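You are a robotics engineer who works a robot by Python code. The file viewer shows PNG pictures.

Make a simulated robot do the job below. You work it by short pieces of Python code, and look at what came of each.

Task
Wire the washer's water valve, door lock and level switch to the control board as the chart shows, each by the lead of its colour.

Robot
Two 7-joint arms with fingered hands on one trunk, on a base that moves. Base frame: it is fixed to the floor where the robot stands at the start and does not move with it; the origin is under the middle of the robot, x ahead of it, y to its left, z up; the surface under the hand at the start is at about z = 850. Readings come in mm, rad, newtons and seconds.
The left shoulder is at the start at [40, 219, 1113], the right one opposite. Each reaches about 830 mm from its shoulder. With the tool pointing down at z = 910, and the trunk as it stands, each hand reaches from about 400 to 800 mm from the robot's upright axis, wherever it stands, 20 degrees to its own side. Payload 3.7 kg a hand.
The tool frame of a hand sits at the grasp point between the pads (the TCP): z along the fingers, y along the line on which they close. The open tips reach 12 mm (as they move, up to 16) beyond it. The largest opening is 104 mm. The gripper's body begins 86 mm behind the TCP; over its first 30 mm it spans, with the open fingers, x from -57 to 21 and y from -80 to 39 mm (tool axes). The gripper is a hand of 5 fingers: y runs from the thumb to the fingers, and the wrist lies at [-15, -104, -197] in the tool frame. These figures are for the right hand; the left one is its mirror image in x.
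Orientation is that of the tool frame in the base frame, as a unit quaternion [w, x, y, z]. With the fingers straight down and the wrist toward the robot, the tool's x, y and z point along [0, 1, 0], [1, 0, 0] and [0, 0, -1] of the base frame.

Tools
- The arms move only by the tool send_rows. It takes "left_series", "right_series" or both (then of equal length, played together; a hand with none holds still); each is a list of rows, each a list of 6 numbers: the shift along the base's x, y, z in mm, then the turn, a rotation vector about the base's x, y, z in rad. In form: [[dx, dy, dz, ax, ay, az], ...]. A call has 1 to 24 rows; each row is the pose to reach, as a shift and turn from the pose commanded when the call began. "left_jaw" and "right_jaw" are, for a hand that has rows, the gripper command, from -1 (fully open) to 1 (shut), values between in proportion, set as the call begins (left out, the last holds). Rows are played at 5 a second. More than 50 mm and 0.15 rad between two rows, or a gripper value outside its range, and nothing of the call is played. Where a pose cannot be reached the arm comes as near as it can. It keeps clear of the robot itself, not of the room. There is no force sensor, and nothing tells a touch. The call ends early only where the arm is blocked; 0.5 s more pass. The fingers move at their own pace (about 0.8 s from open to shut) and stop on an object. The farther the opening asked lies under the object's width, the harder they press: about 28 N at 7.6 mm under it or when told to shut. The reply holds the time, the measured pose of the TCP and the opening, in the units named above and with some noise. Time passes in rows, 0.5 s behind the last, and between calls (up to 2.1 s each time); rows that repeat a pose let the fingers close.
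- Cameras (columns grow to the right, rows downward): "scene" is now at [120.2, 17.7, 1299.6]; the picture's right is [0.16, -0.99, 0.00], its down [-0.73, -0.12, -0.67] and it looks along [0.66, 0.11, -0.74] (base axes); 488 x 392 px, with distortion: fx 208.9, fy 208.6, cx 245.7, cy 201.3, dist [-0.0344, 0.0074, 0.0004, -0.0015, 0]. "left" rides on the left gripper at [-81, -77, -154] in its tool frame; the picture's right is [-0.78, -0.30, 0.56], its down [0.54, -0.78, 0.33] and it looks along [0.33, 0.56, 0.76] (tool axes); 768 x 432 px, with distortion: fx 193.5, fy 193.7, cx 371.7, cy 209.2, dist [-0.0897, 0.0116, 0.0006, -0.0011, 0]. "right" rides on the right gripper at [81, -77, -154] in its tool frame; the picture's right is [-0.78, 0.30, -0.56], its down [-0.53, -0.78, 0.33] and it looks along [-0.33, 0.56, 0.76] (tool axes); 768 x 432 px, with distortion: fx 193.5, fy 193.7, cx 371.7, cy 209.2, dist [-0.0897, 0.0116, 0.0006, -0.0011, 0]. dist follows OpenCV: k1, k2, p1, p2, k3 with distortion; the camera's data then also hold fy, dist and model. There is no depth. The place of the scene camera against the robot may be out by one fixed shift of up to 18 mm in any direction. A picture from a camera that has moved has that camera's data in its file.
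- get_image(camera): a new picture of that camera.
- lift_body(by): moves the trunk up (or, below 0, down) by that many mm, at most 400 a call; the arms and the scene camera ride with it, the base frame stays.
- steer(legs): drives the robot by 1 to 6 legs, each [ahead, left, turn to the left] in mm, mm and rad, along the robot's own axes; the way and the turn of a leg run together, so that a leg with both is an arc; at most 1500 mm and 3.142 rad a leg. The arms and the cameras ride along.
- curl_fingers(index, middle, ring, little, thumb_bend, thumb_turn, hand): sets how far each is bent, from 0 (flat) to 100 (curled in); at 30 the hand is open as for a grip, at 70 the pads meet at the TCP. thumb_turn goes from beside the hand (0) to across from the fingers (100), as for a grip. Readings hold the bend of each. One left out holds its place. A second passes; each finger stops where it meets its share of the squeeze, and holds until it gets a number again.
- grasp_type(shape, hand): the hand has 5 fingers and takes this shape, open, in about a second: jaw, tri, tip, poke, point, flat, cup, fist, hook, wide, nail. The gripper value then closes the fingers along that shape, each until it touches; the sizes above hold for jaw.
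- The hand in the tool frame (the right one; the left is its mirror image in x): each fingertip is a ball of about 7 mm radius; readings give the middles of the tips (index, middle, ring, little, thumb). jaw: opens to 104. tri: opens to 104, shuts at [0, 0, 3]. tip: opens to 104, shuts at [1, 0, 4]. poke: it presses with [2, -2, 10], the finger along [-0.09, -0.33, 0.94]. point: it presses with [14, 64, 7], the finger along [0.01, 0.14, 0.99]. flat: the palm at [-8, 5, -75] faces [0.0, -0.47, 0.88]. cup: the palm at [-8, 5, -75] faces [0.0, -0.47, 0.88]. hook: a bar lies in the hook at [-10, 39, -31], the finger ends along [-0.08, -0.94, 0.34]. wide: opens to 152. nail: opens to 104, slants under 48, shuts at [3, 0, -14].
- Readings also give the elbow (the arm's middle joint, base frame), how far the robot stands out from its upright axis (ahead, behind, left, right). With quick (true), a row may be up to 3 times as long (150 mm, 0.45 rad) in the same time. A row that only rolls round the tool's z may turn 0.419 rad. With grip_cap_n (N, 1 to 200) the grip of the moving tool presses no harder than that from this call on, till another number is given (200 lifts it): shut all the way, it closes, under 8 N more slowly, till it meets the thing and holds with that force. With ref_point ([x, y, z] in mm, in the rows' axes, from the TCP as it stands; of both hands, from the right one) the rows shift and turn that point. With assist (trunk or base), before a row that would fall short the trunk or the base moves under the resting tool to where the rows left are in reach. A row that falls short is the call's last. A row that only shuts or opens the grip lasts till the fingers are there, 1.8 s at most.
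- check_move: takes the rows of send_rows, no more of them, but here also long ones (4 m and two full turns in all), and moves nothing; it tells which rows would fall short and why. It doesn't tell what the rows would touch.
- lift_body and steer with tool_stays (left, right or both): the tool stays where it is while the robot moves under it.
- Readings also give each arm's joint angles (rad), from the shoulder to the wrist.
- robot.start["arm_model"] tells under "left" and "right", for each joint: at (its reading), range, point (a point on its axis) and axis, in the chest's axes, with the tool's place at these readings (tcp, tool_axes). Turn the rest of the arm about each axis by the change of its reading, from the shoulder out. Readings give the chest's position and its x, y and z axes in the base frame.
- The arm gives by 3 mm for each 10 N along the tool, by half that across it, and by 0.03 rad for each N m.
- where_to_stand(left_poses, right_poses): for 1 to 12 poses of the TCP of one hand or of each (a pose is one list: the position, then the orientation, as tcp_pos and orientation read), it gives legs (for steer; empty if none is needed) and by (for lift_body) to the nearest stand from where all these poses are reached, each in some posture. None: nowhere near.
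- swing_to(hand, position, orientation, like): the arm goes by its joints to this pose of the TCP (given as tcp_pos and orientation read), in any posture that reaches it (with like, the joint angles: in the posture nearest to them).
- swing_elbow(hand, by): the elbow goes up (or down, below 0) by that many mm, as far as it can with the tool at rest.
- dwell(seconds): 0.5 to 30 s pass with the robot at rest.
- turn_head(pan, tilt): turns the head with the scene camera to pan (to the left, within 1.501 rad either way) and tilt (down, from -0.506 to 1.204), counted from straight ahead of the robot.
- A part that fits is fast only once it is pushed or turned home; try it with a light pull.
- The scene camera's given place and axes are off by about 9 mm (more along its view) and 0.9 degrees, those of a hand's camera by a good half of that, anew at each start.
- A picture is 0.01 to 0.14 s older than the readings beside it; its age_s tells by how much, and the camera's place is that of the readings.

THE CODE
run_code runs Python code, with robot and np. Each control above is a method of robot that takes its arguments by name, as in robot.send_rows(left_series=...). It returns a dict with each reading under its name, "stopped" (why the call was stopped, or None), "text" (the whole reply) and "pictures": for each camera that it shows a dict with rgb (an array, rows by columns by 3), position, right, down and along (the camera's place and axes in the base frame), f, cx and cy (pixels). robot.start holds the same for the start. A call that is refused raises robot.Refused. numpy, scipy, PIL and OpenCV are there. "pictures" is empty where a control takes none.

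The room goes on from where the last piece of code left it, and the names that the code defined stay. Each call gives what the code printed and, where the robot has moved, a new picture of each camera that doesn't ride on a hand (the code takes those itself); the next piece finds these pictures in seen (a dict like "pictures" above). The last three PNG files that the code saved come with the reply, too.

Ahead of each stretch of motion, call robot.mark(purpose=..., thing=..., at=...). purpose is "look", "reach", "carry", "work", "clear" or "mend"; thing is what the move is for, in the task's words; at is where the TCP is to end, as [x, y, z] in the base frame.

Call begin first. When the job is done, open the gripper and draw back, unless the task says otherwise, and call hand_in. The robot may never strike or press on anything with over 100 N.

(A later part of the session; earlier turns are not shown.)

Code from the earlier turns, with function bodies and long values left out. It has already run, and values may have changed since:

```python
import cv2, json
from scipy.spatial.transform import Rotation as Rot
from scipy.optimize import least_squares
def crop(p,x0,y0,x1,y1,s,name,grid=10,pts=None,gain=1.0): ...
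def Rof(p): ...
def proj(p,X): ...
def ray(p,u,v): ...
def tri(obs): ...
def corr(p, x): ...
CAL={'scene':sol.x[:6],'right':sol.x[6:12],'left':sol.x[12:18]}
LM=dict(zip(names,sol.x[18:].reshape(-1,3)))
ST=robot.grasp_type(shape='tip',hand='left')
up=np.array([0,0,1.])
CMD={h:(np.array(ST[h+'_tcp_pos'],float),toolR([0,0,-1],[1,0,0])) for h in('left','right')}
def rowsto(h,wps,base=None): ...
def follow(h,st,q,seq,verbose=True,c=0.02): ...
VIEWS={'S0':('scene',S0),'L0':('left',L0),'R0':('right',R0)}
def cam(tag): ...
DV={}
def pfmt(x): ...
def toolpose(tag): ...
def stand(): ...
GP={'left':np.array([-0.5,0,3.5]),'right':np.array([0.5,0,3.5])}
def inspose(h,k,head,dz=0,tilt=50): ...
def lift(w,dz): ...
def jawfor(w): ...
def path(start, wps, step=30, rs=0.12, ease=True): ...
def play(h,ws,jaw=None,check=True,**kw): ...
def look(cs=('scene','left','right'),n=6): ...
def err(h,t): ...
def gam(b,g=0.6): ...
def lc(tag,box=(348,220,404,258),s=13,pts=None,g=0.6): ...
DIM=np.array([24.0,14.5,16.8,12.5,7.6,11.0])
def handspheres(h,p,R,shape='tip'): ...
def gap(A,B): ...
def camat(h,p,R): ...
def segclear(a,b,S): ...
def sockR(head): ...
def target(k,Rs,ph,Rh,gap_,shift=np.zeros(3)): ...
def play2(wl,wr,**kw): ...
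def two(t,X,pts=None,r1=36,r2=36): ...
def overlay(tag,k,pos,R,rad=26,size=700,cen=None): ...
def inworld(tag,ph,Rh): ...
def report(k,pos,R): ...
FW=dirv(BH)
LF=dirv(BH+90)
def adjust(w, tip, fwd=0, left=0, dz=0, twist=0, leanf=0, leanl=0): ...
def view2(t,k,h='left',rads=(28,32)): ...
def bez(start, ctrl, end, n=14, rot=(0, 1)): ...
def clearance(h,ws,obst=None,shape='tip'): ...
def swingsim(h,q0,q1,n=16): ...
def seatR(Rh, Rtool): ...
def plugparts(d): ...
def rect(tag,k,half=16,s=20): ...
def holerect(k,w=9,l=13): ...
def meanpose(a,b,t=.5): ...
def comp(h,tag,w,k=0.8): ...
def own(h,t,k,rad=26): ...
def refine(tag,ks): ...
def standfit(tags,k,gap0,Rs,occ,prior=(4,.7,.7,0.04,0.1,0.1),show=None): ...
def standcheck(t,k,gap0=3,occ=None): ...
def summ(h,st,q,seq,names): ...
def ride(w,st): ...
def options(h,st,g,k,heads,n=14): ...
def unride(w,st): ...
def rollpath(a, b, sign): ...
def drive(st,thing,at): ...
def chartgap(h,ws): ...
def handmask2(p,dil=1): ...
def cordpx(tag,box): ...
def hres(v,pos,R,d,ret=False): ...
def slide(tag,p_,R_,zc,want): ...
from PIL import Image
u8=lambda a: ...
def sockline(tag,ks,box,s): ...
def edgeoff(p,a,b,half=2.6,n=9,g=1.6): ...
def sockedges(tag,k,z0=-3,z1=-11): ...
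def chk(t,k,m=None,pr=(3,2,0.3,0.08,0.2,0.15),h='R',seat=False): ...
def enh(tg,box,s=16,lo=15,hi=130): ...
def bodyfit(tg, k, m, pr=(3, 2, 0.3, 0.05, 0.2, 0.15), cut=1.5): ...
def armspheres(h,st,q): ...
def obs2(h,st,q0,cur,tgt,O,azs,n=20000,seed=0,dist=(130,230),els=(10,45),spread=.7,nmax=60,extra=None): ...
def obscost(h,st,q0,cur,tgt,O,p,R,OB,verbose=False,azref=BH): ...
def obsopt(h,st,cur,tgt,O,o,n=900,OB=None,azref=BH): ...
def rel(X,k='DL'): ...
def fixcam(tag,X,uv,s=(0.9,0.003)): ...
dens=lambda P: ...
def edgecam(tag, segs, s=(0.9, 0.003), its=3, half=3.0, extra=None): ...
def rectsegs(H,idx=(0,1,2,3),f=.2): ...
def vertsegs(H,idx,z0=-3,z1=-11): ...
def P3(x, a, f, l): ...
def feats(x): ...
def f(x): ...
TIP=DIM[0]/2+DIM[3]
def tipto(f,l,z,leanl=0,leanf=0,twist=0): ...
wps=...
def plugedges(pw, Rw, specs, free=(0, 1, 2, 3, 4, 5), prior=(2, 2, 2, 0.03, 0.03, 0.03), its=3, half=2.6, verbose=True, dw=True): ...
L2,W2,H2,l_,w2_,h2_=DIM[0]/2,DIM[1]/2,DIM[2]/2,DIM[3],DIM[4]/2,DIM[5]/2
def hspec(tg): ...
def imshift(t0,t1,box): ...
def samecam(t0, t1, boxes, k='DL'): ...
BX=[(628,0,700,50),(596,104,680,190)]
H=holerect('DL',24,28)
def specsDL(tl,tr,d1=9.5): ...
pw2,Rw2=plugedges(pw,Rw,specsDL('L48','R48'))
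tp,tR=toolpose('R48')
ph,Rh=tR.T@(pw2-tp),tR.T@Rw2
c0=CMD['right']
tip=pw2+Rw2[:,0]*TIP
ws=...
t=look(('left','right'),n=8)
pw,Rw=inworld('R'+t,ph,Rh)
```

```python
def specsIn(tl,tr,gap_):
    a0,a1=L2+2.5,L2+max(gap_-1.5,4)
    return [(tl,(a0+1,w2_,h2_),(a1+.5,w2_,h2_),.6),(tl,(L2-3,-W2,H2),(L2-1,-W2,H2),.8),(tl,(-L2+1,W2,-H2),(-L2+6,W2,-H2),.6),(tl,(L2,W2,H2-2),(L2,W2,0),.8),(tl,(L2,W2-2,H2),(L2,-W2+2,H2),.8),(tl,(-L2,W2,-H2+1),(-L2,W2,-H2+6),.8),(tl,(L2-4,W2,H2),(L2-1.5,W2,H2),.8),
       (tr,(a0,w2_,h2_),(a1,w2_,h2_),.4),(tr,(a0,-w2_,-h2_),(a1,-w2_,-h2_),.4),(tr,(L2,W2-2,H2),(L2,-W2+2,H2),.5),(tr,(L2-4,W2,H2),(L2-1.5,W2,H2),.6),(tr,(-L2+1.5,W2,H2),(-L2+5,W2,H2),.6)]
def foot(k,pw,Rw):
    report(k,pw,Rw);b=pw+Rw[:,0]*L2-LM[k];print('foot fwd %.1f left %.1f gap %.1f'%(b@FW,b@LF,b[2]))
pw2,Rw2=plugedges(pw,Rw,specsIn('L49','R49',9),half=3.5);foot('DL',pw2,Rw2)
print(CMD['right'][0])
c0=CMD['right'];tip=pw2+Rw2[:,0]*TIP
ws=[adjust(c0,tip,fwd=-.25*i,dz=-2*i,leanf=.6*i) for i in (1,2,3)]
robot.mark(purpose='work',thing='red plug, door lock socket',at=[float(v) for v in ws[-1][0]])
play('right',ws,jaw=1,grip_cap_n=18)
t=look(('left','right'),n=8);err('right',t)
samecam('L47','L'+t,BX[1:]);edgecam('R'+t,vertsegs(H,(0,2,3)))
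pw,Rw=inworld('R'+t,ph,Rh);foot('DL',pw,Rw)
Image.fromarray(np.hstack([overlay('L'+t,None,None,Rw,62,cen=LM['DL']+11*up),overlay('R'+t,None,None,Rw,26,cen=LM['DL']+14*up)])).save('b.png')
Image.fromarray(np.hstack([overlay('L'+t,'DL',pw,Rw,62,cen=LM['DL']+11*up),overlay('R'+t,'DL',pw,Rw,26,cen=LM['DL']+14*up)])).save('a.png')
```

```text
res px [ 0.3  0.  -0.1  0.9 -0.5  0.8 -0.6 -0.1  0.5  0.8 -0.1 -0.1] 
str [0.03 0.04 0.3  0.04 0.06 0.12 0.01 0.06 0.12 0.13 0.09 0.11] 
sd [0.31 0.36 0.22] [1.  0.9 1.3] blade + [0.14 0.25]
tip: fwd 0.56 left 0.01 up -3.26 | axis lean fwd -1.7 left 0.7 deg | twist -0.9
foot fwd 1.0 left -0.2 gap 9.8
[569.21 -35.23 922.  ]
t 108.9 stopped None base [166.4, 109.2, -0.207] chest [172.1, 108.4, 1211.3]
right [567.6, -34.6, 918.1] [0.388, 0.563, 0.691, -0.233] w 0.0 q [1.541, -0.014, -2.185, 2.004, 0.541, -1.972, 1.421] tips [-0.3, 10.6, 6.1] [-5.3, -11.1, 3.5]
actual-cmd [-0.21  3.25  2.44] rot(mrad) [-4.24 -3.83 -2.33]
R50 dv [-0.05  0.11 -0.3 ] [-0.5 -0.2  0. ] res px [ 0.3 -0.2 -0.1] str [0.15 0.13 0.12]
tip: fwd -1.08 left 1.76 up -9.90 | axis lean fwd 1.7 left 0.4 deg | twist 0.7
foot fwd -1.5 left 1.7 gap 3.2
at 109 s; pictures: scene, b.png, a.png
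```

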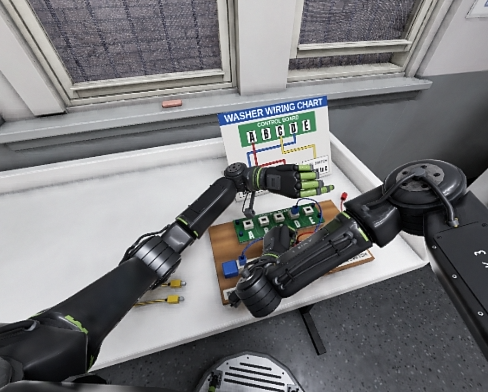

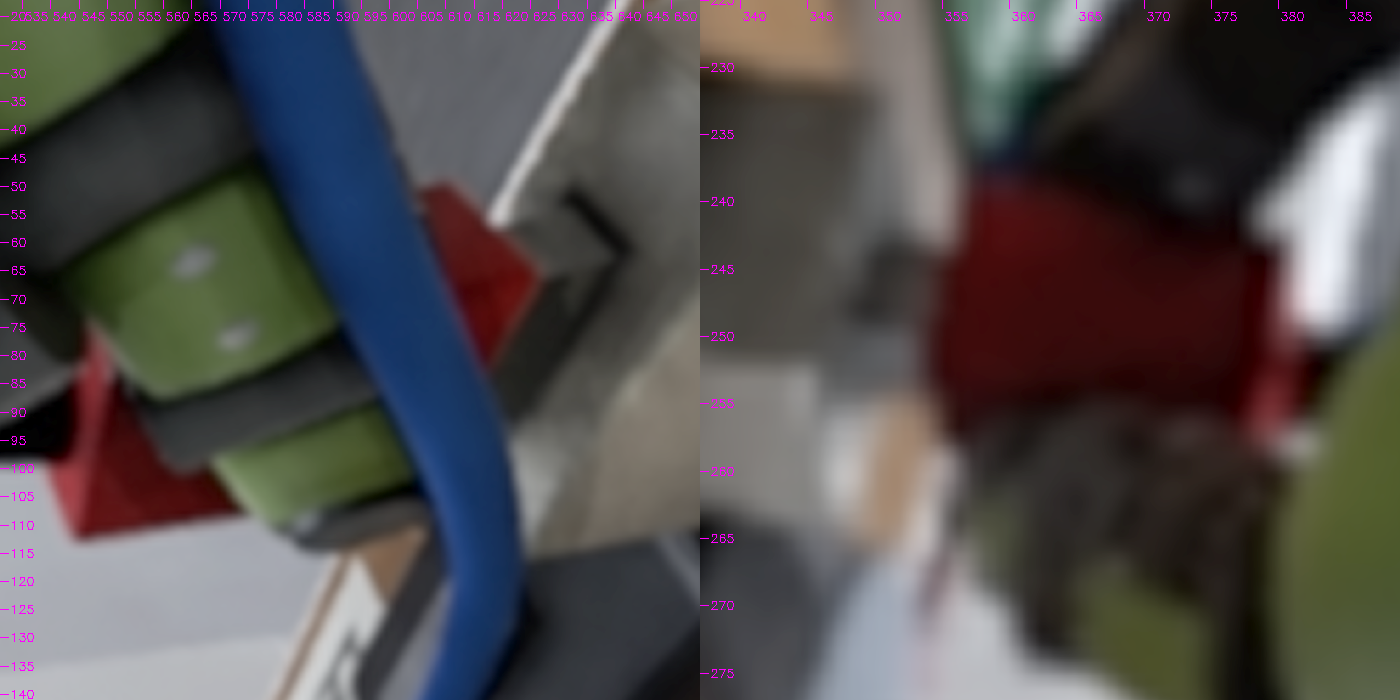

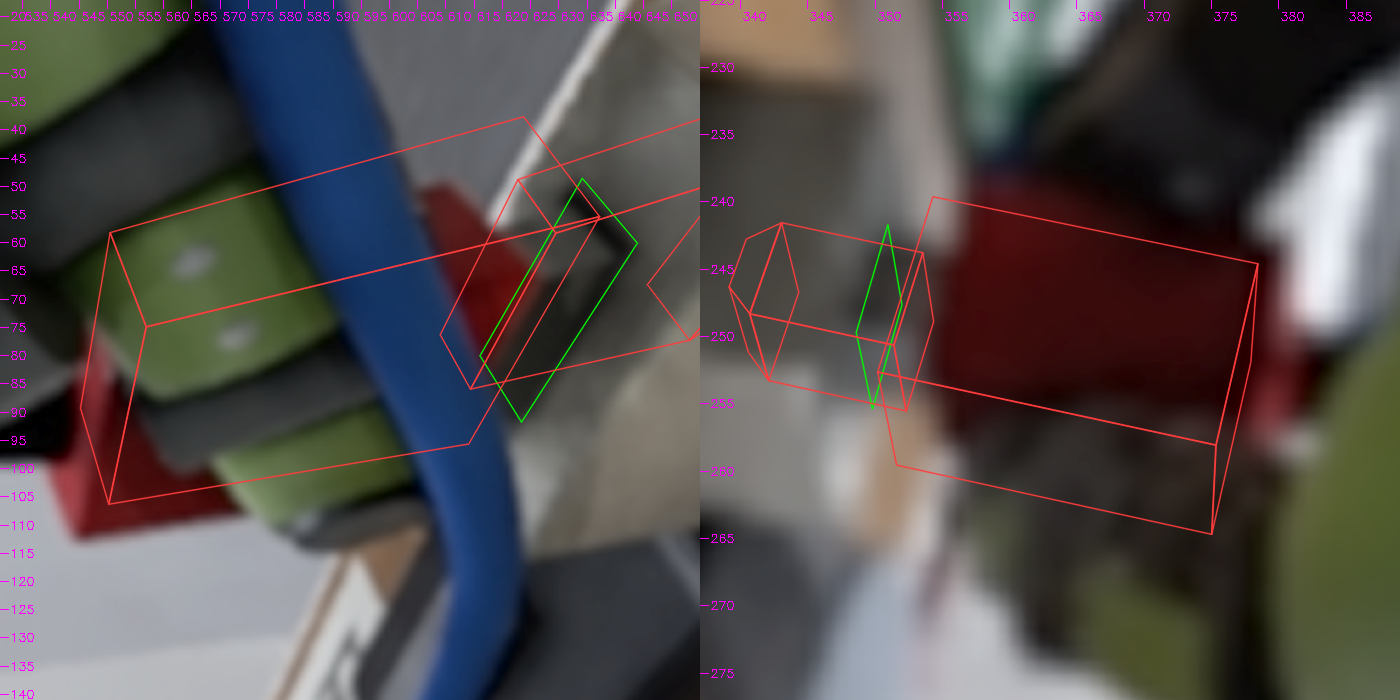

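```python
st=stand();qr=np.array(ST['right_joint angles'])
SL=np.vstack([handspheres('left',*CMD['left']),armspheres('left',st,np.array(ST['left_joint angles']))])
print(GP)
for tl in (14,20,26,32,38):
    w=inspose('right','DL',-90,7.5,tl);o=follow('right',st,qr,[CMD['right'],w,lift(w,-12)],False)
    print(tl,round(gap(handspheres('right',*w),SL)),round(gap(armspheres('right',st,o[0][2]),SL)),[round(a[0],2) for a in o],np.round(o[-1][2],2),robot.check_move(right_series=rowsto('right',[w,lift(w,-12)]))['text'][:40])
S=VIEWS['S47'][1]
Image.fromarray(gam(crop(S,315,175,365,225,16,None,grid=5),0.8)).save('a.png')
Image.fromarray(gam(crop(VIEWS['L47'][1],520,290,660,432,6,None,grid=10),0.7)).save('b.png')
```

```text
{'left': array([-1. , -1.2,  3. ]), 'right': array([ 1. , -1.2,  3. ])}
14 22 97 [np.float64(0.23), np.float64(0.38)] [ 1.42  0.53 -1.78  2.13  0.61 -1.42  1.25] every row is in reach
right fingertips a
20 26 102 [np.float64(0.23), np.float64(0.39)] [ 1.48  0.44 -1.86  2.12  0.6  -1.49  1.29] every row is in reach
right fingertips a
26 32 106 [np.float64(0.23), np.float64(0.41)] [ 1.54  0.35 -1.95  2.1   0.62 -1.56  1.33] every row is in reach
right fingertips a
32 39 107 [np.float64(0.23), np.float64(0.39)] [ 1.59  0.25 -2.03  2.08  0.64 -1.62  1.38] every row is in reach
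right fingertips a
38 42 107 [np.float64(0.24), np.float64(0.34)] [ 1.63  0.15 -2.1   2.04  0.68 -1.67  1.41] every row is in reach
right fingertips a
at 109 s; pictures: scene, a.png, b.png
```

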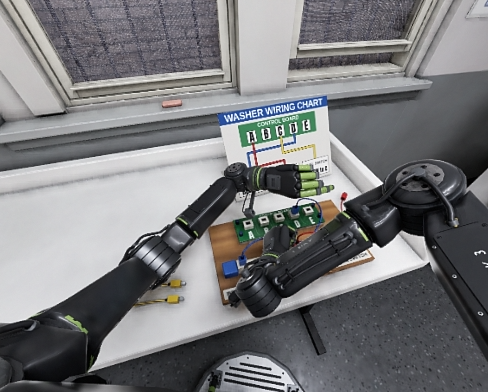

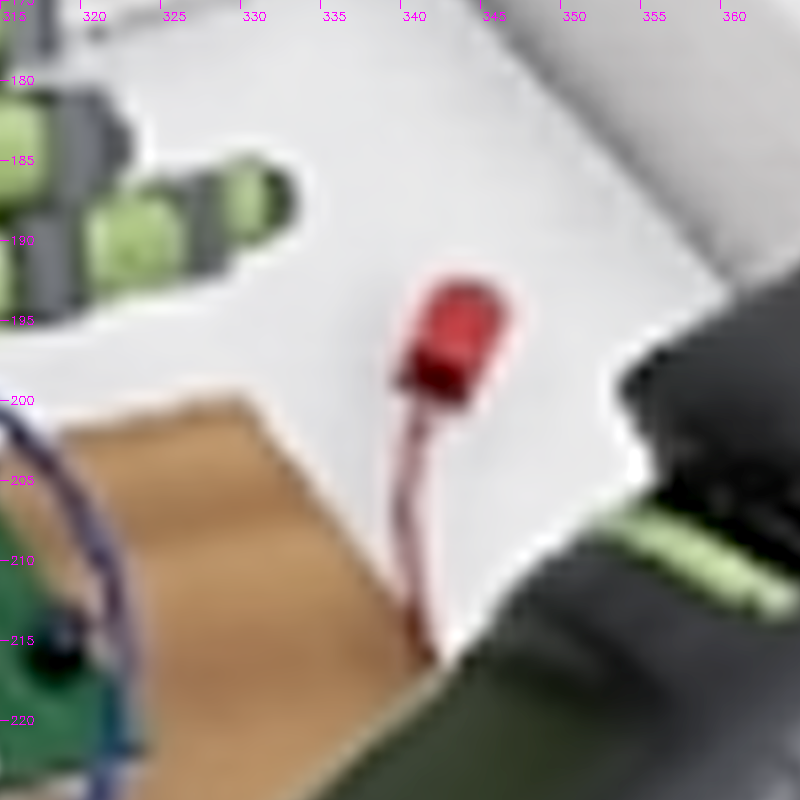

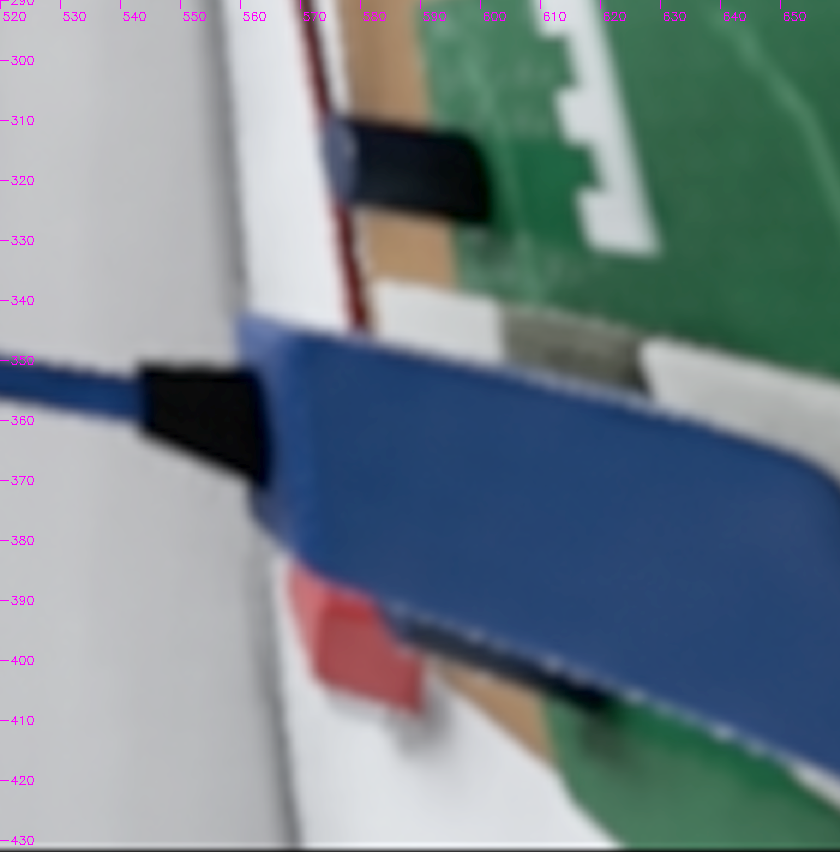

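```python
c0=CMD['right'];w=inspose('right','DL',-90,7.5,22);w=(w[0]-np.array([-0.3,1.5,0.5]),w[1])
robot.mark(purpose='reach',thing='red plug in the door lock socket',at=[float(v) for v in w[0]])
a=lift(c0,3)
play('right',[lift(c0,2),a,a]+path(a,[w],step=10,rs=.11),jaw=jawfor(29))
t=look(('left','right'),n=8);err('right',t)
samecam('L47','L'+t,BX[1:]);refine('R'+t,['A','B','C','E','LS'])
tp,tR=toolpose('R'+t);print('tips',rel(tp+np.array(ST['right_fingertips'])[[0,4]]@tR.T))
Rs=np.c_[-up,-FW,np.cross(-up,-FW)];pw=LM['DL']+(6.7+L2)*up
Image.fromarray(np.hstack([overlay('L'+t,None,None,Rw,62,cen=LM['DL']+15*up),overlay('R'+t,None,None,Rw,30,cen=LM['DL']+14*up)])).save('b.png')
Image.fromarray(np.hstack([overlay('L'+t,'DL',pw,Rs,62,cen=LM['DL']+15*up),overlay('R'+t,'DL',pw,Rs,30,cen=LM['DL']+14*up)])).save('a.png')
```

```text
t 111.2 stopped None base [166.4, 109.2, -0.207] chest [172.8, 106.5, 1212.2]
right [570.2, -39.3, 928.5] [0.15, 0.613, 0.767, -0.118] w 32.6 q [1.6, 0.396, -1.953, 2.157, 0.663, -1.496, 1.375] tips [0.8, 22.0, 3.3] [0.5, -23.1, 3.2]
actual-cmd [-0.81  0.66  1.82] rot(mrad) [-3.82 -4.61  3.54]
R51 A shift 1.0 [0.65 0.43]
R51 B shift 1.27 [0.64 0.37]
R51 C shift 1.45 [ 0.54 -0.02]
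R51 E shift 5.13 [ 1.24 -0.37]
R51 LS shift 34.1 [  6.61 -17.91]
dv [ -2.22   1.11 -12.55] [-18.3   -5.52  32.51] res px [ 0.82  1.12  0.58 -1.41  0.58 -2.96 -0.03 -5.15 -2.9   8.76]
tips [[ 10.3   5.7  27.4]
 [-34.8   6.8  27.1]]
at 112 s; pictures: scene, b.png, a.png
```

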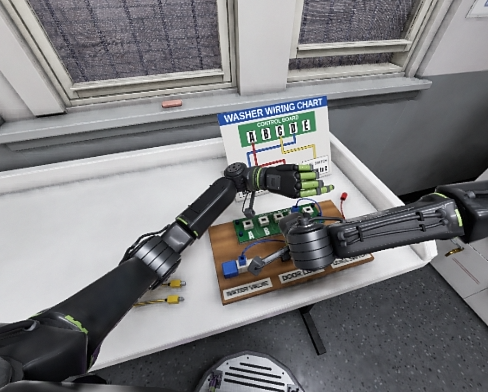

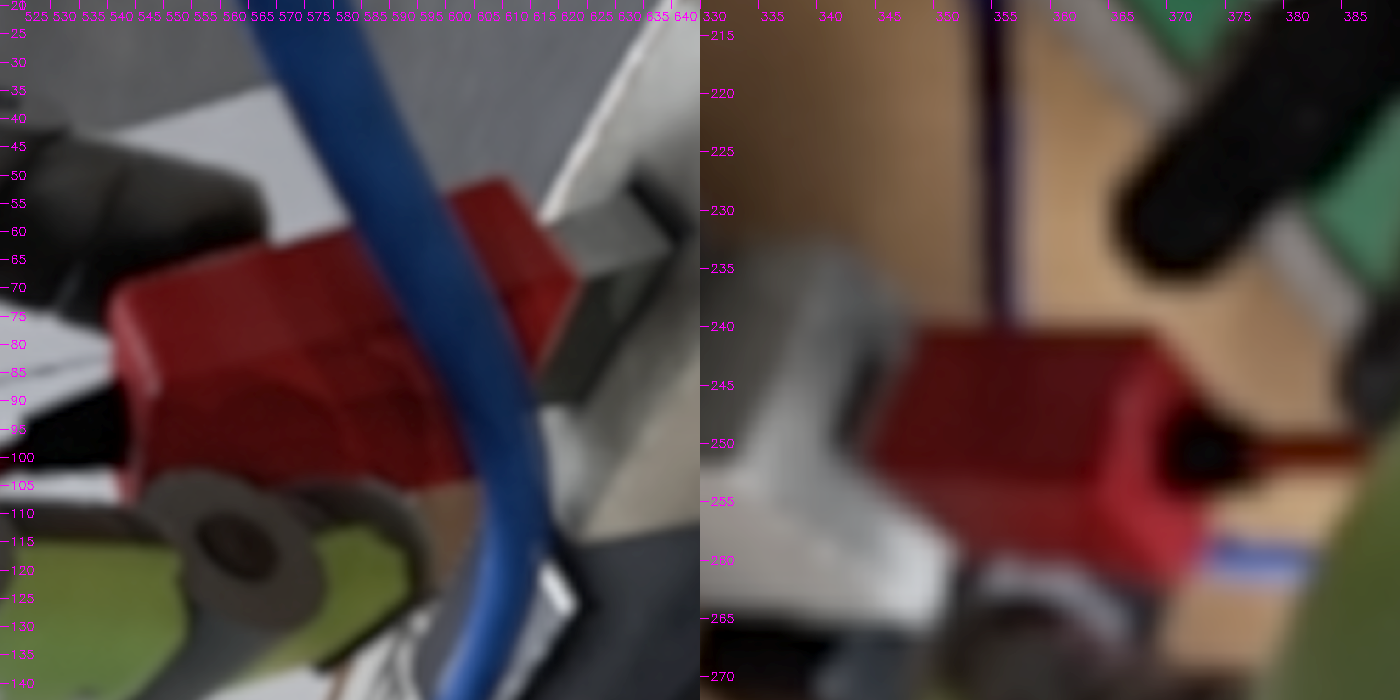

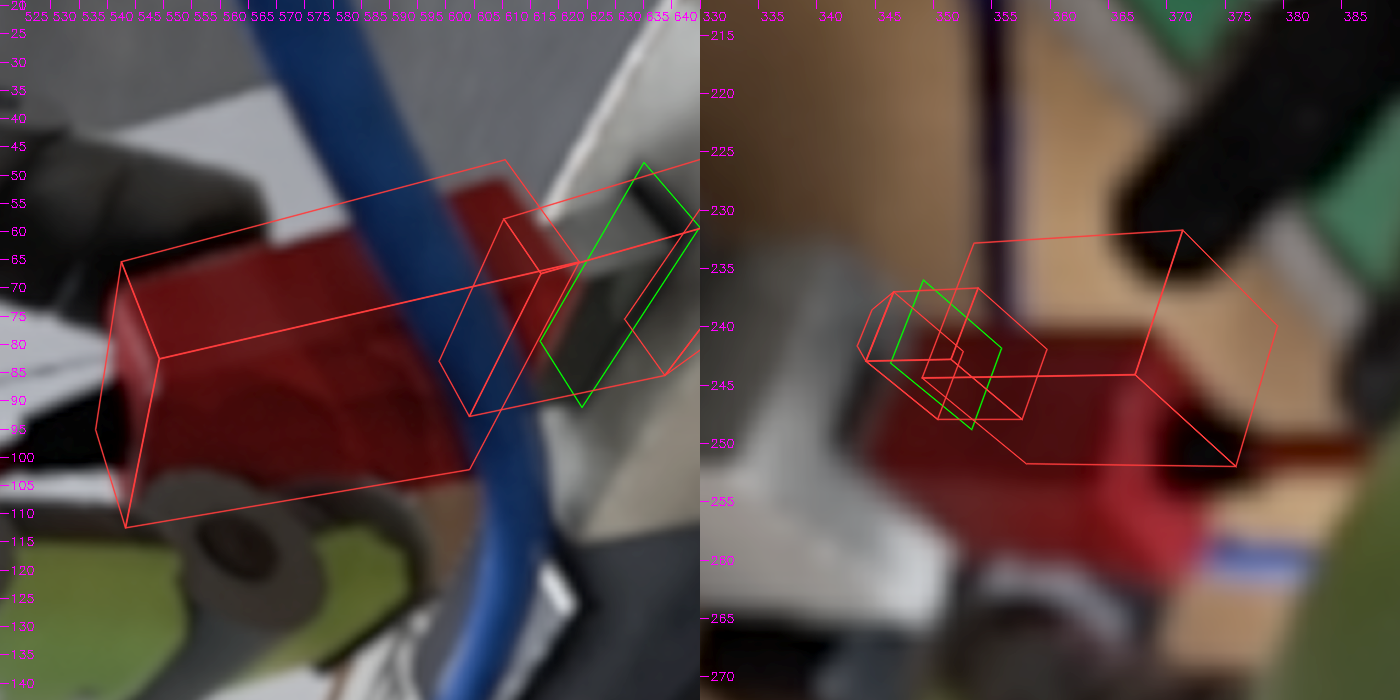

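```python
DV.pop('R51');refine('R51',['A','B','C'])
tp,tR=toolpose('R51');print('tips',rel(tp+np.array(ST['right_fingertips'])[[0,4]]@tR.T))
cL=cam('L51');cR=cam('R51')
S_=[('L51',(-L2+2,-W2,H2),(-L2+10,-W2,H2),.6),('L51',(L2-3.5,-W2,H2),(L2-1,-W2,H2),.6),('L51',(L2,W2,H2-2),(L2,W2,0),.8),('L51',(L2,W2-2,H2),(L2,-W2+2,H2),.8),('L51',(L2-5,W2,-H2),(L2-2,W2,-H2),.6),('L51',(-L2,-W2+2,H2),(-L2,-W2+6,H2),1),
    ('R51',(-L2+3,W2,H2),(0,W2,H2),.3),('R51',(L2-2,W2,H2),(L2-6,W2,H2),.4),('R51',(L2,-W2,H2-2),(L2,-W2,-H2+2),.4),('R51',(-L2,W2,H2-2),(-L2,W2,-H2+6),.5),('R51',(L2-1,-W2,-H2),(-L2+8,-W2,-H2),.6)]
pw2,Rw2=plugedges(pw+[0,0,0]-1*LF,Rs,S_,half=3.5,prior=(.7,.7,2,.08,.08,.03));foot('DL',pw2,Rw2)
Ld=dens(np.array([(567,20),(578,40),(590,61),(600,79),(608,97),(611,112),(609,125),(602,143)],float))
for u,v in [(355,205),(355.3,214),(355.8,225),(356.5,238),(376,259.5),(381,260)]:
    best=[]
    for a,b in Ld:
        X,e=tri([(cR,u,v),(cL,a,b)]);best.append((np.abs(e).sum(),X))
    e=np.array([b[0] for b in best]);ii=[i for i in range(len(e)) if e[i]<3.5 and e[i]<=e[max(0,i-5):i+6].min()]
    print((u,v),[rel(best[i][1])[0].tolist() for i in ii],round(e.min(),1))
Image.fromarray(lc('R51',(310,130,430,300),5.5)).save('b.png')
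Image.fromarray(gam(crop(VIEWS['L51'][1],440,0,690,260,4,None,grid=20),0.7)).save('c.png')
Image.fromarray(np.hstack([overlay('L'+t,'DL',pw2,Rw2,62,cen=LM['DL']+15*up),overlay('R'+t,'DL',pw2,Rw2,30,cen=LM['DL']+14*up)])).save('a.png')
```

```text
R51 A shift 1.0 [0.65 0.43]
R51 B shift 1.27 [0.64 0.37]
R51 C shift 1.45 [ 0.54 -0.02]
dv [-0.4  -0.12 -0.31] [ 0.31 -1.32  0.09] res px [-0.   -0.09 -0.06 -0.12 -0.02  0.22]
tips [[ 22.3  -0.3  23.4]
 [-22.8  -0.7  23.4]]
res px [ 0.6  0.2  1.1  0.3 -0.3 -1.4 -0.   0.1 -0.6  0.4 -0.4] 
str [0.05 0.08 0.04 0.08 0.04 0.08 0.22 0.08 0.24 0.18 0.08] 
sd [0.45 0.4  0.19] [1.  1.1 1.6] blade + [0. 0.]
tip: fwd -0.62 left -0.82 up -7.46 | axis lean fwd -0.9 left 2.3 deg | twist -1.0
foot fwd -0.4 left -1.3 gap 5.6
(355, 205) [] 11.7
(355.3, 214) [[15.0, 35.8, 31.9]] 0.0
(355.8, 225) [[13.4, 22.1, 23.4]] 0.2
(356.5, 238) [[11.2, 2.9, 11.4]] 0.1
(376, 259.5) [] 28.2
(381, 260) [] 40.2
at 112 s; pictures: b.png, c.png, a.png
```

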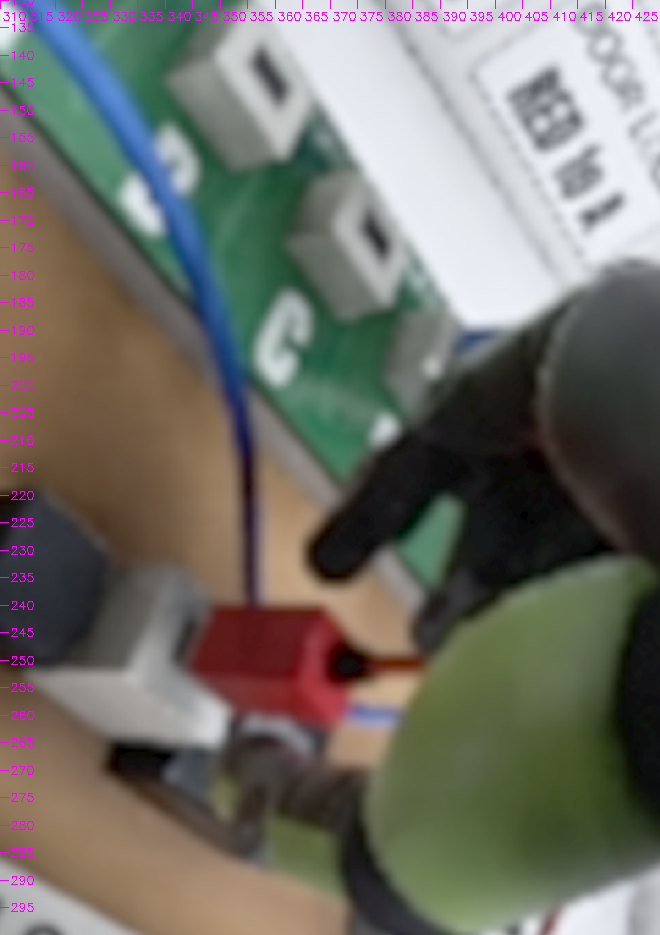

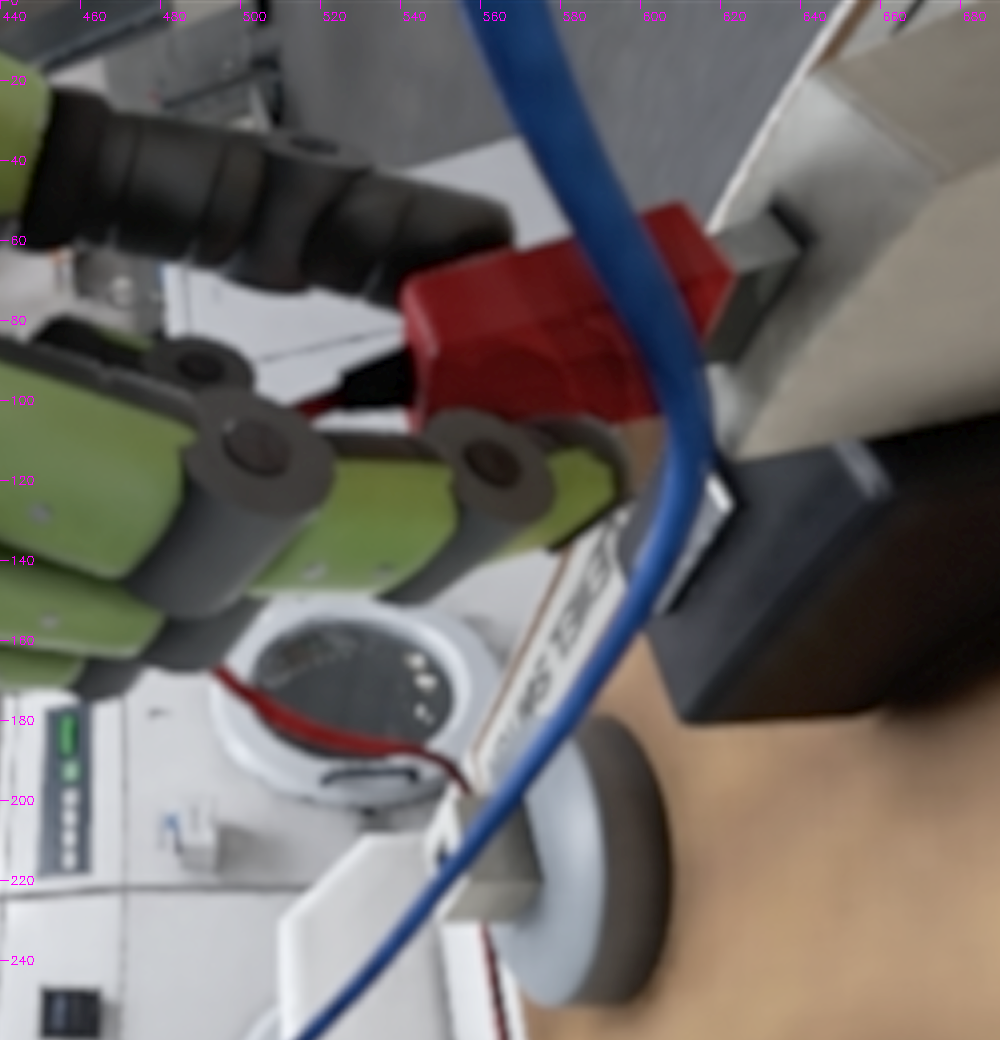

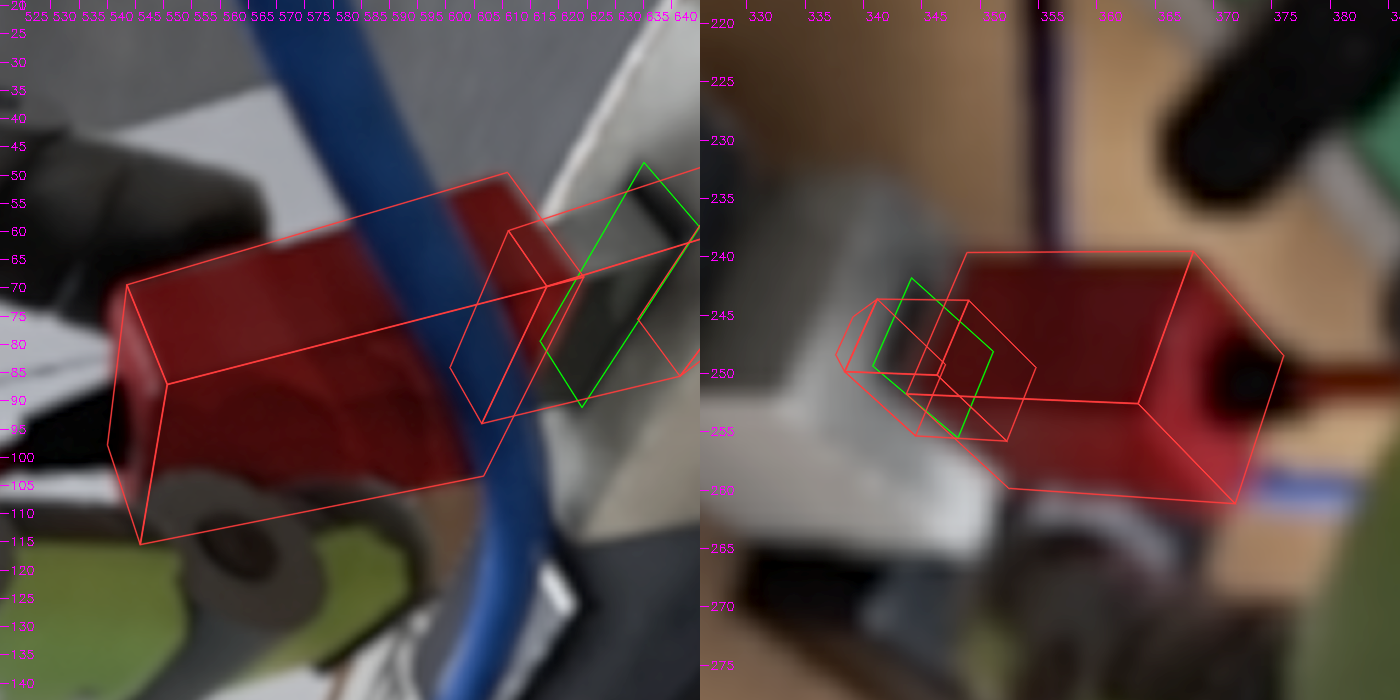

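```python
c0=CMD['right'];w=(c0[0]-0.7*LF+0.8*FW-0.8*up,c0[1])
robot.mark(purpose='reach',thing='red plug in the door lock socket',at=[float(v) for v in w[0]])
play('right',[w]*2,jaw=1,grip_cap_n=24)
t=look(('left','right'),n=8);err('right',t)
samecam('L47','L'+t,BX[1:]);refine('R'+t,['A','B','C'])
tp,tR=toolpose('R'+t);print('tips',rel(tp+np.array(ST['right_fingertips'])[[0,4]]@tR.T))
def specsTop(tl,tr):
    return [(tl,(L2-3.5,-W2,H2),(L2-1,-W2,H2),.6),(tl,(-L2+2,-W2,H2),(-L2+10,-W2,H2),.8),(tl,(L2,W2,H2-2),(L2,W2,H2-5),.8),(tl,(L2,W2-2,H2),(L2,-W2+2,H2),.8),
    (tr,(L2-2,W2,H2),(L2-6,W2,H2),.4),(tr,(L2-6,W2,H2),(L2-11,W2,H2),.4),(tr,(L2,-W2,H2-2),(L2,-W2,-H2+7),.4),(tr,(-L2,-W2,H2),(-L2,W2,H2),1.5),(tr,(L2-2,-W2,H2),(-L2+2,-W2,H2),.6)]
pw2,Rw2=plugedges(pw2,Rw2,specsTop('L'+t,'R'+t),half=3.5,prior=(.7,.7,2,.08,.08,.03));foot('DL',pw2,Rw2)
Image.fromarray(np.hstack([overlay('L'+t,'DL',pw2,Rw2,62,cen=LM['DL']+15*up),overlay('R'+t,'DL',pw2,Rw2,30,cen=LM['DL']+14*up)])).save('a.png')
```

```text
t 112.4 stopped None base [166.3, 109.2, -0.207] chest [172.6, 106.6, 1212.3]
right [570.8, -39.2, 926.7] [0.151, 0.614, 0.766, -0.119] w 18.5 q [1.597, 0.396, -1.955, 2.154, 0.661, -1.494, 1.375] tips [-0.4, 15.6, 3.4] [0.2, -16.5, 2.8]
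actual-cmd [-0.58  1.41  1.25] rot(mrad) [-3.24 -4.57  2.38]
R52 A shift 0.57 [ 0.23 -0.2 ]
R52 B shift 0.55 [ 0.25 -0.03]
R52 C shift 0.76 [ 0.13 -0.39]
dv [-0.15  0.15 -0.12] [-0.53 -0.37 -0.03] res px [-0.01  0.01 -0.06 -0.16  0.05  0.2 ]
tips [[ 17.   -2.1  22.5]
 [-15.1  -1.4  22.8]]
res px [ 0.2  0.2  0.8  0.8  0.6  0.6 -0.5 -1.  -1.3] 
str [0.08 0.04 0.05 0.07 0.1  0.1  0.17 0.04 0.02] 
sd [0.53 0.48 0.24] [1.4 1.5 1.6] blade + [0. 0.]
tip: fwd -0.49 left -0.55 up -7.78 | axis lean fwd -0.9 left 3.2 deg | twist -0.2
foot fwd -0.3 left -1.3 gap 5.3
at 113 s; pictures: scene, a.png
```

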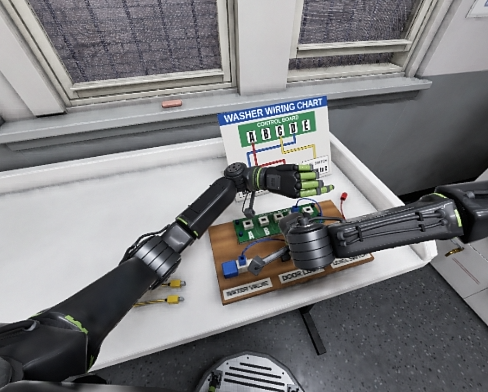

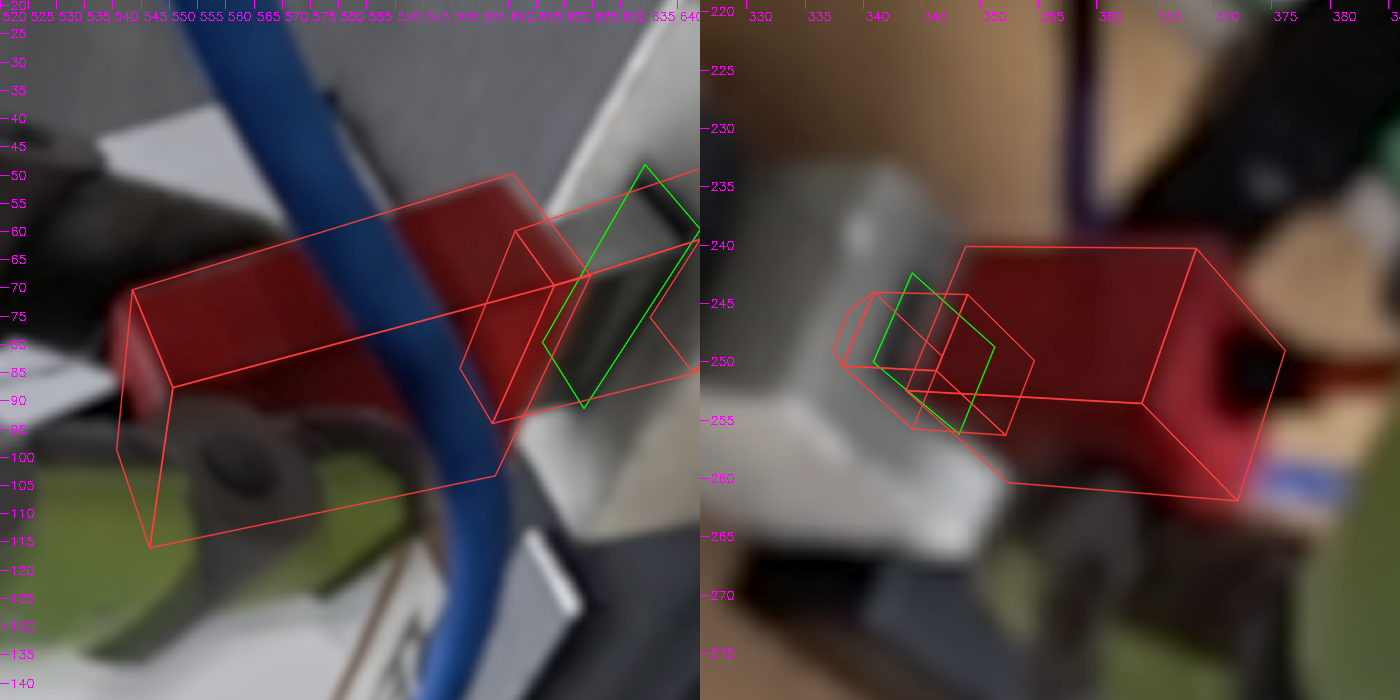

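```python
c0=CMD['right'];ws=[c0,c0]+[(c0[0]-2.2*i*up-0.2*i*FW,c0[1]) for i in range(1,6)]
robot.mark(purpose='work',thing='red plug, door lock socket',at=[float(v) for v in ws[-1][0]])
play('right',ws,jaw=1)
t=look(('left','right'),n=8);err('right',t)
samecam('L47','L'+t,BX[1:]);refine('R'+t,['A','B','C'])
tp,tR=toolpose('R'+t);print('tips',rel(tp+np.array(ST['right_fingertips'])[[0,4]]@tR.T))
pw=LM['DL']+(1.3+L2)*up
Image.fromarray(np.hstack([overlay('L'+t,None,None,Rw,62,cen=LM['DL']+12*up),overlay('R'+t,None,None,Rw,30,cen=LM['DL']+12*up)])).save('b.png')
Image.fromarray(np.hstack([overlay('L'+t,'DL',pw,Rs,62,cen=LM['DL']+12*up),overlay('R'+t,'DL',pw,Rs,30,cen=LM['DL']+12*up)])).save('a.png')
```

```text
t 114.8 stopped None base [166.4, 109.2, -0.207] chest [170.2, 107.1, 1212.5]
right [570.5, -38.9, 921.0] [0.151, 0.614, 0.765, -0.119] w 8.9 q [1.581, 0.393, -1.96, 2.145, 0.641, -1.494, 1.381] tips [0.6, 10.4, 4.4] [-0.7, -14.2, 3.9]
actual-cmd [-1.12  2.28  6.  ] rot(mrad) [-2.67 -5.63 -0.58]
R53 A shift 1.3 [-0.5   0.48]
R53 B shift 1.48 [-0.42  0.62]
R53 C shift 1.51 [-0.43  0.45]
dv [ 0.31 -0.35 -0.03] [1.   0.87 0.29] res px [ 0.04  0.06 -0.01 -0.13  0.03 -0.  ]
tips [[ 11.3  -0.6  15.5]
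 [-13.3  -1.6  16.3]]
at 115 s; pictures: scene, b.png, a.png
```

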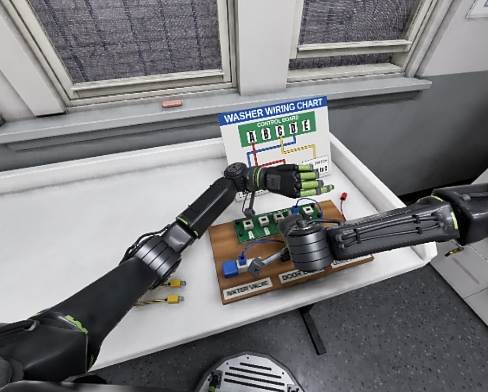

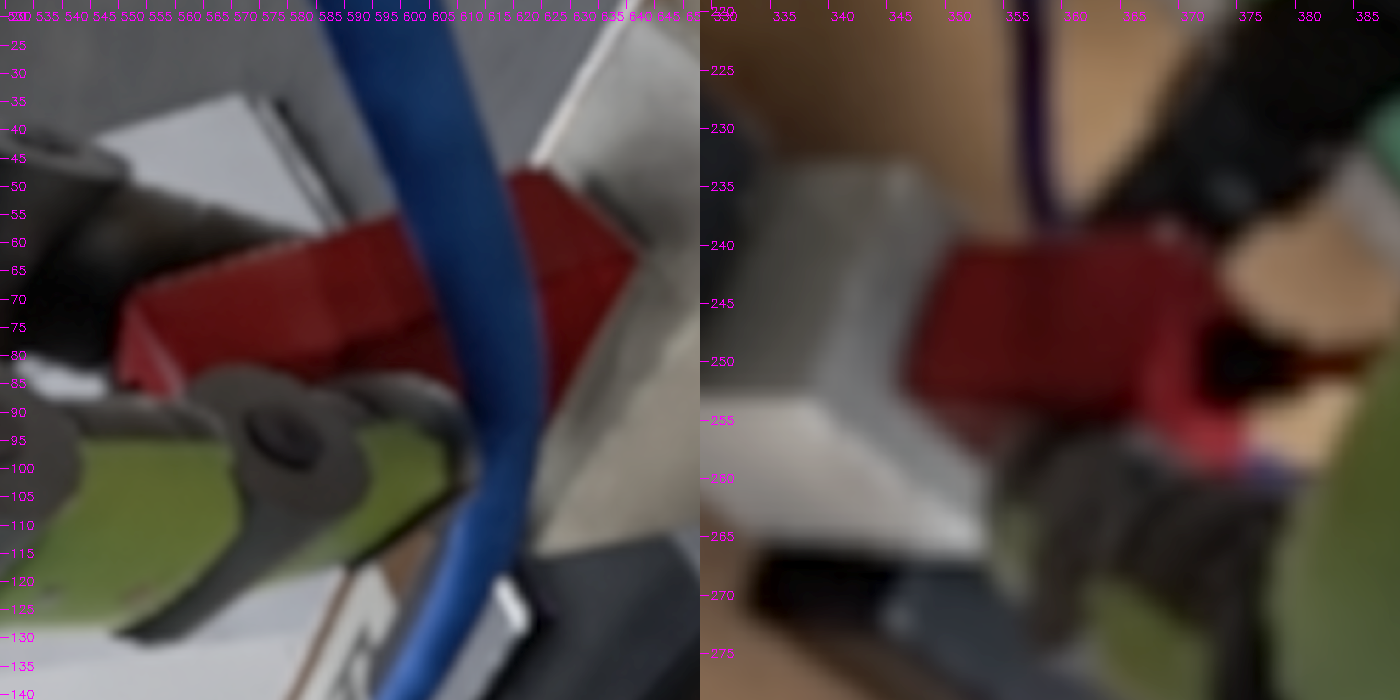

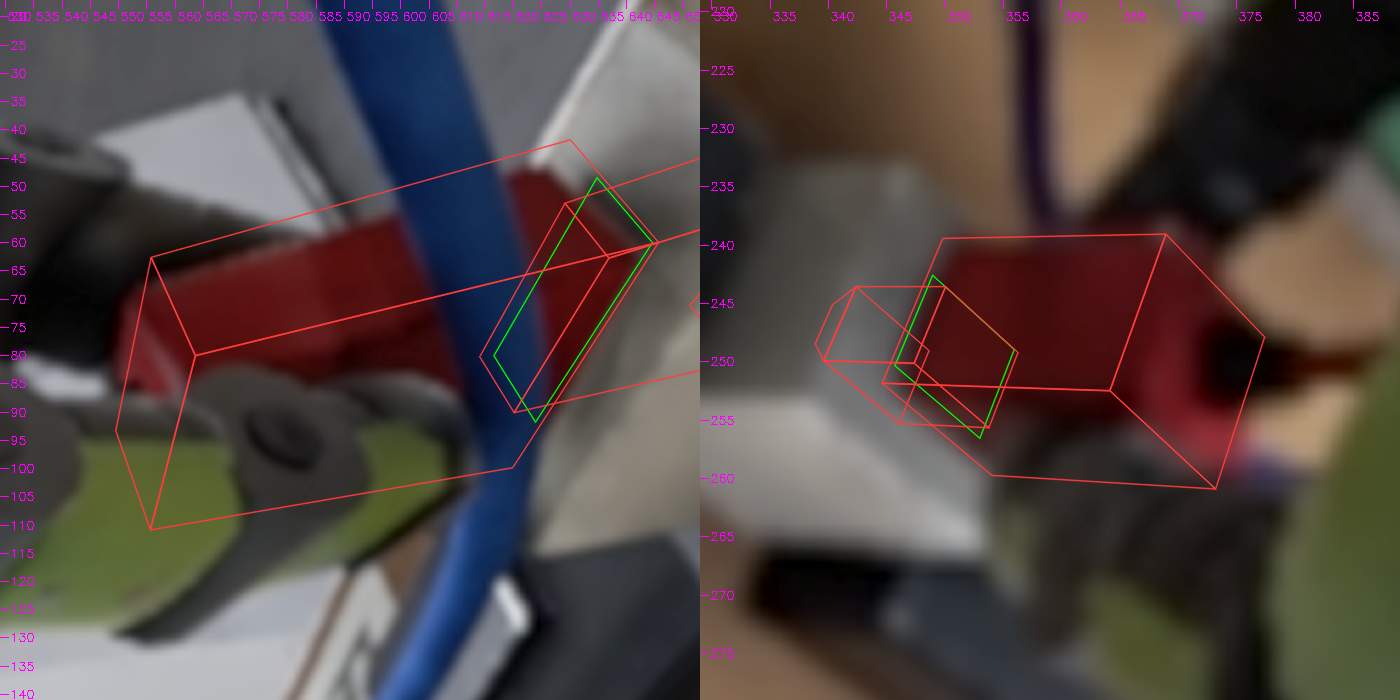

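```python
def specsSeat(tl,tr):
    return [(tl,(L2-2.5,-W2,H2),(L2-.8,-W2,H2),.6),(tl,(-L2+2,-W2,H2),(-L2+10,-W2,H2),.6),(tl,(L2,W2,H2-2),(L2,W2,H2-6),.5),(tl,(L2,W2-2,H2),(L2,-W2+2,H2),.5),
    (tr,(L2-2,W2,H2),(L2-6,W2,H2),.4),(tr,(L2,W2-2,H2),(L2,-W2+2,H2),.4),(tr,(L2,-W2,H2-2),(L2,-W2,-H2+7),.4),(tr,(L2-2,-W2,H2),(L2-6,-W2,H2),.6)]
pw2,Rw2=plugedges(LM['DL']+(2.4+L2)*up-1*LF,Rs,specsSeat('L53','R53'),half=3.5,prior=(.7,.7,2,.06,.06,.02));foot('DL',pw2,Rw2)
c0=CMD['right'];ws=[lift(c0,-2),lift(c0,-4)]
play('right',ws)
t=look(('left','right'),n=8);err('right',t)
samecam('L47','L'+t,BX[1:]);refine('R'+t,['A','B','C'])
tp,tR=toolpose('R'+t);print('tips',rel(tp+np.array(ST['right_fingertips'])[[0,4]]@tR.T))
pw2,Rw2=plugedges(pw2-.5*up,Rw2,specsSeat('L'+t,'R'+t),half=3.5,prior=(.7,.7,2,.06,.06,.02));foot('DL',pw2,Rw2)
Image.fromarray(np.hstack([lc('L53',(585,25,665,115),8),lc('L'+t,(585,25,665,115),8)])).save('b.png')
Image.fromarray(np.hstack([overlay('L'+t,'DL',pw2,Rw2,62,cen=LM['DL']+12*up),overlay('R'+t,'DL',pw2,Rw2,30,cen=LM['DL']+12*up)])).save('a.png')
```

```text
res px [ 0.3  0.3  0.5  0.7  0.7 -1.1 -0.3 -1.4] 
str [0.11 0.05 0.04 0.05 0.06 0.07 0.14 0.07] 
sd [0.52 0.41 0.24] [1.3 1.7 1.1] blade + [0. 0.]
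tip: fwd -0.32 left -1.22 up -11.65 | axis lean fwd -1.0 left 0.1 deg | twist 0.3
foot fwd -0.1 left -1.2 gap 1.5
t 115.3 stopped None base [166.3, 109.2, -0.207] chest [169.9, 107.7, 1211.6]
right [570.6, -37.9, 920.3] [0.153, 0.614, 0.766, -0.116] w 9.0 q [1.576, 0.391, -1.962, 2.14, 0.634, -1.492, 1.382] tips [0.9, 9.5, 3.5] [-0.7, -14.2, 3.9]
actual-cmd [-1.1   3.32  8.75] rot(mrad) [-3.25 -9.34  0.36]
R54 A shift 1.16 [-0.62  0.06]
R54 B shift 1.24 [-0.51  0.18]
R54 C shift 1.23 [-0.44  0.04]
dv [ 0.36 -0.09  0.04] [0.15 0.9  0.51] res px [ 0.07  0.03  0.01 -0.09 -0.01  0.04]
tips [[ 10.4   0.7  15. ]
 [-13.3  -0.9  15. ]]
res px [ 1.5 -0.   0.7  0.7  0.7 -0.6 -0.3 -1.4] 
str [0.03 0.05 0.03 0.06 0.05 0.05 0.1  0.04] 
sd [0.52 0.41 0.25] [1.3 1.7 1.1] blade + [0. 0.]
tip: fwd -1.33 left -0.50 up -12.36 | axis lean fwd -3.7 left 0.2 deg | twist 0.3
foot fwd -0.5 left -0.5 gap 0.7
at 115 s; pictures: scene, b.png, a.png
```

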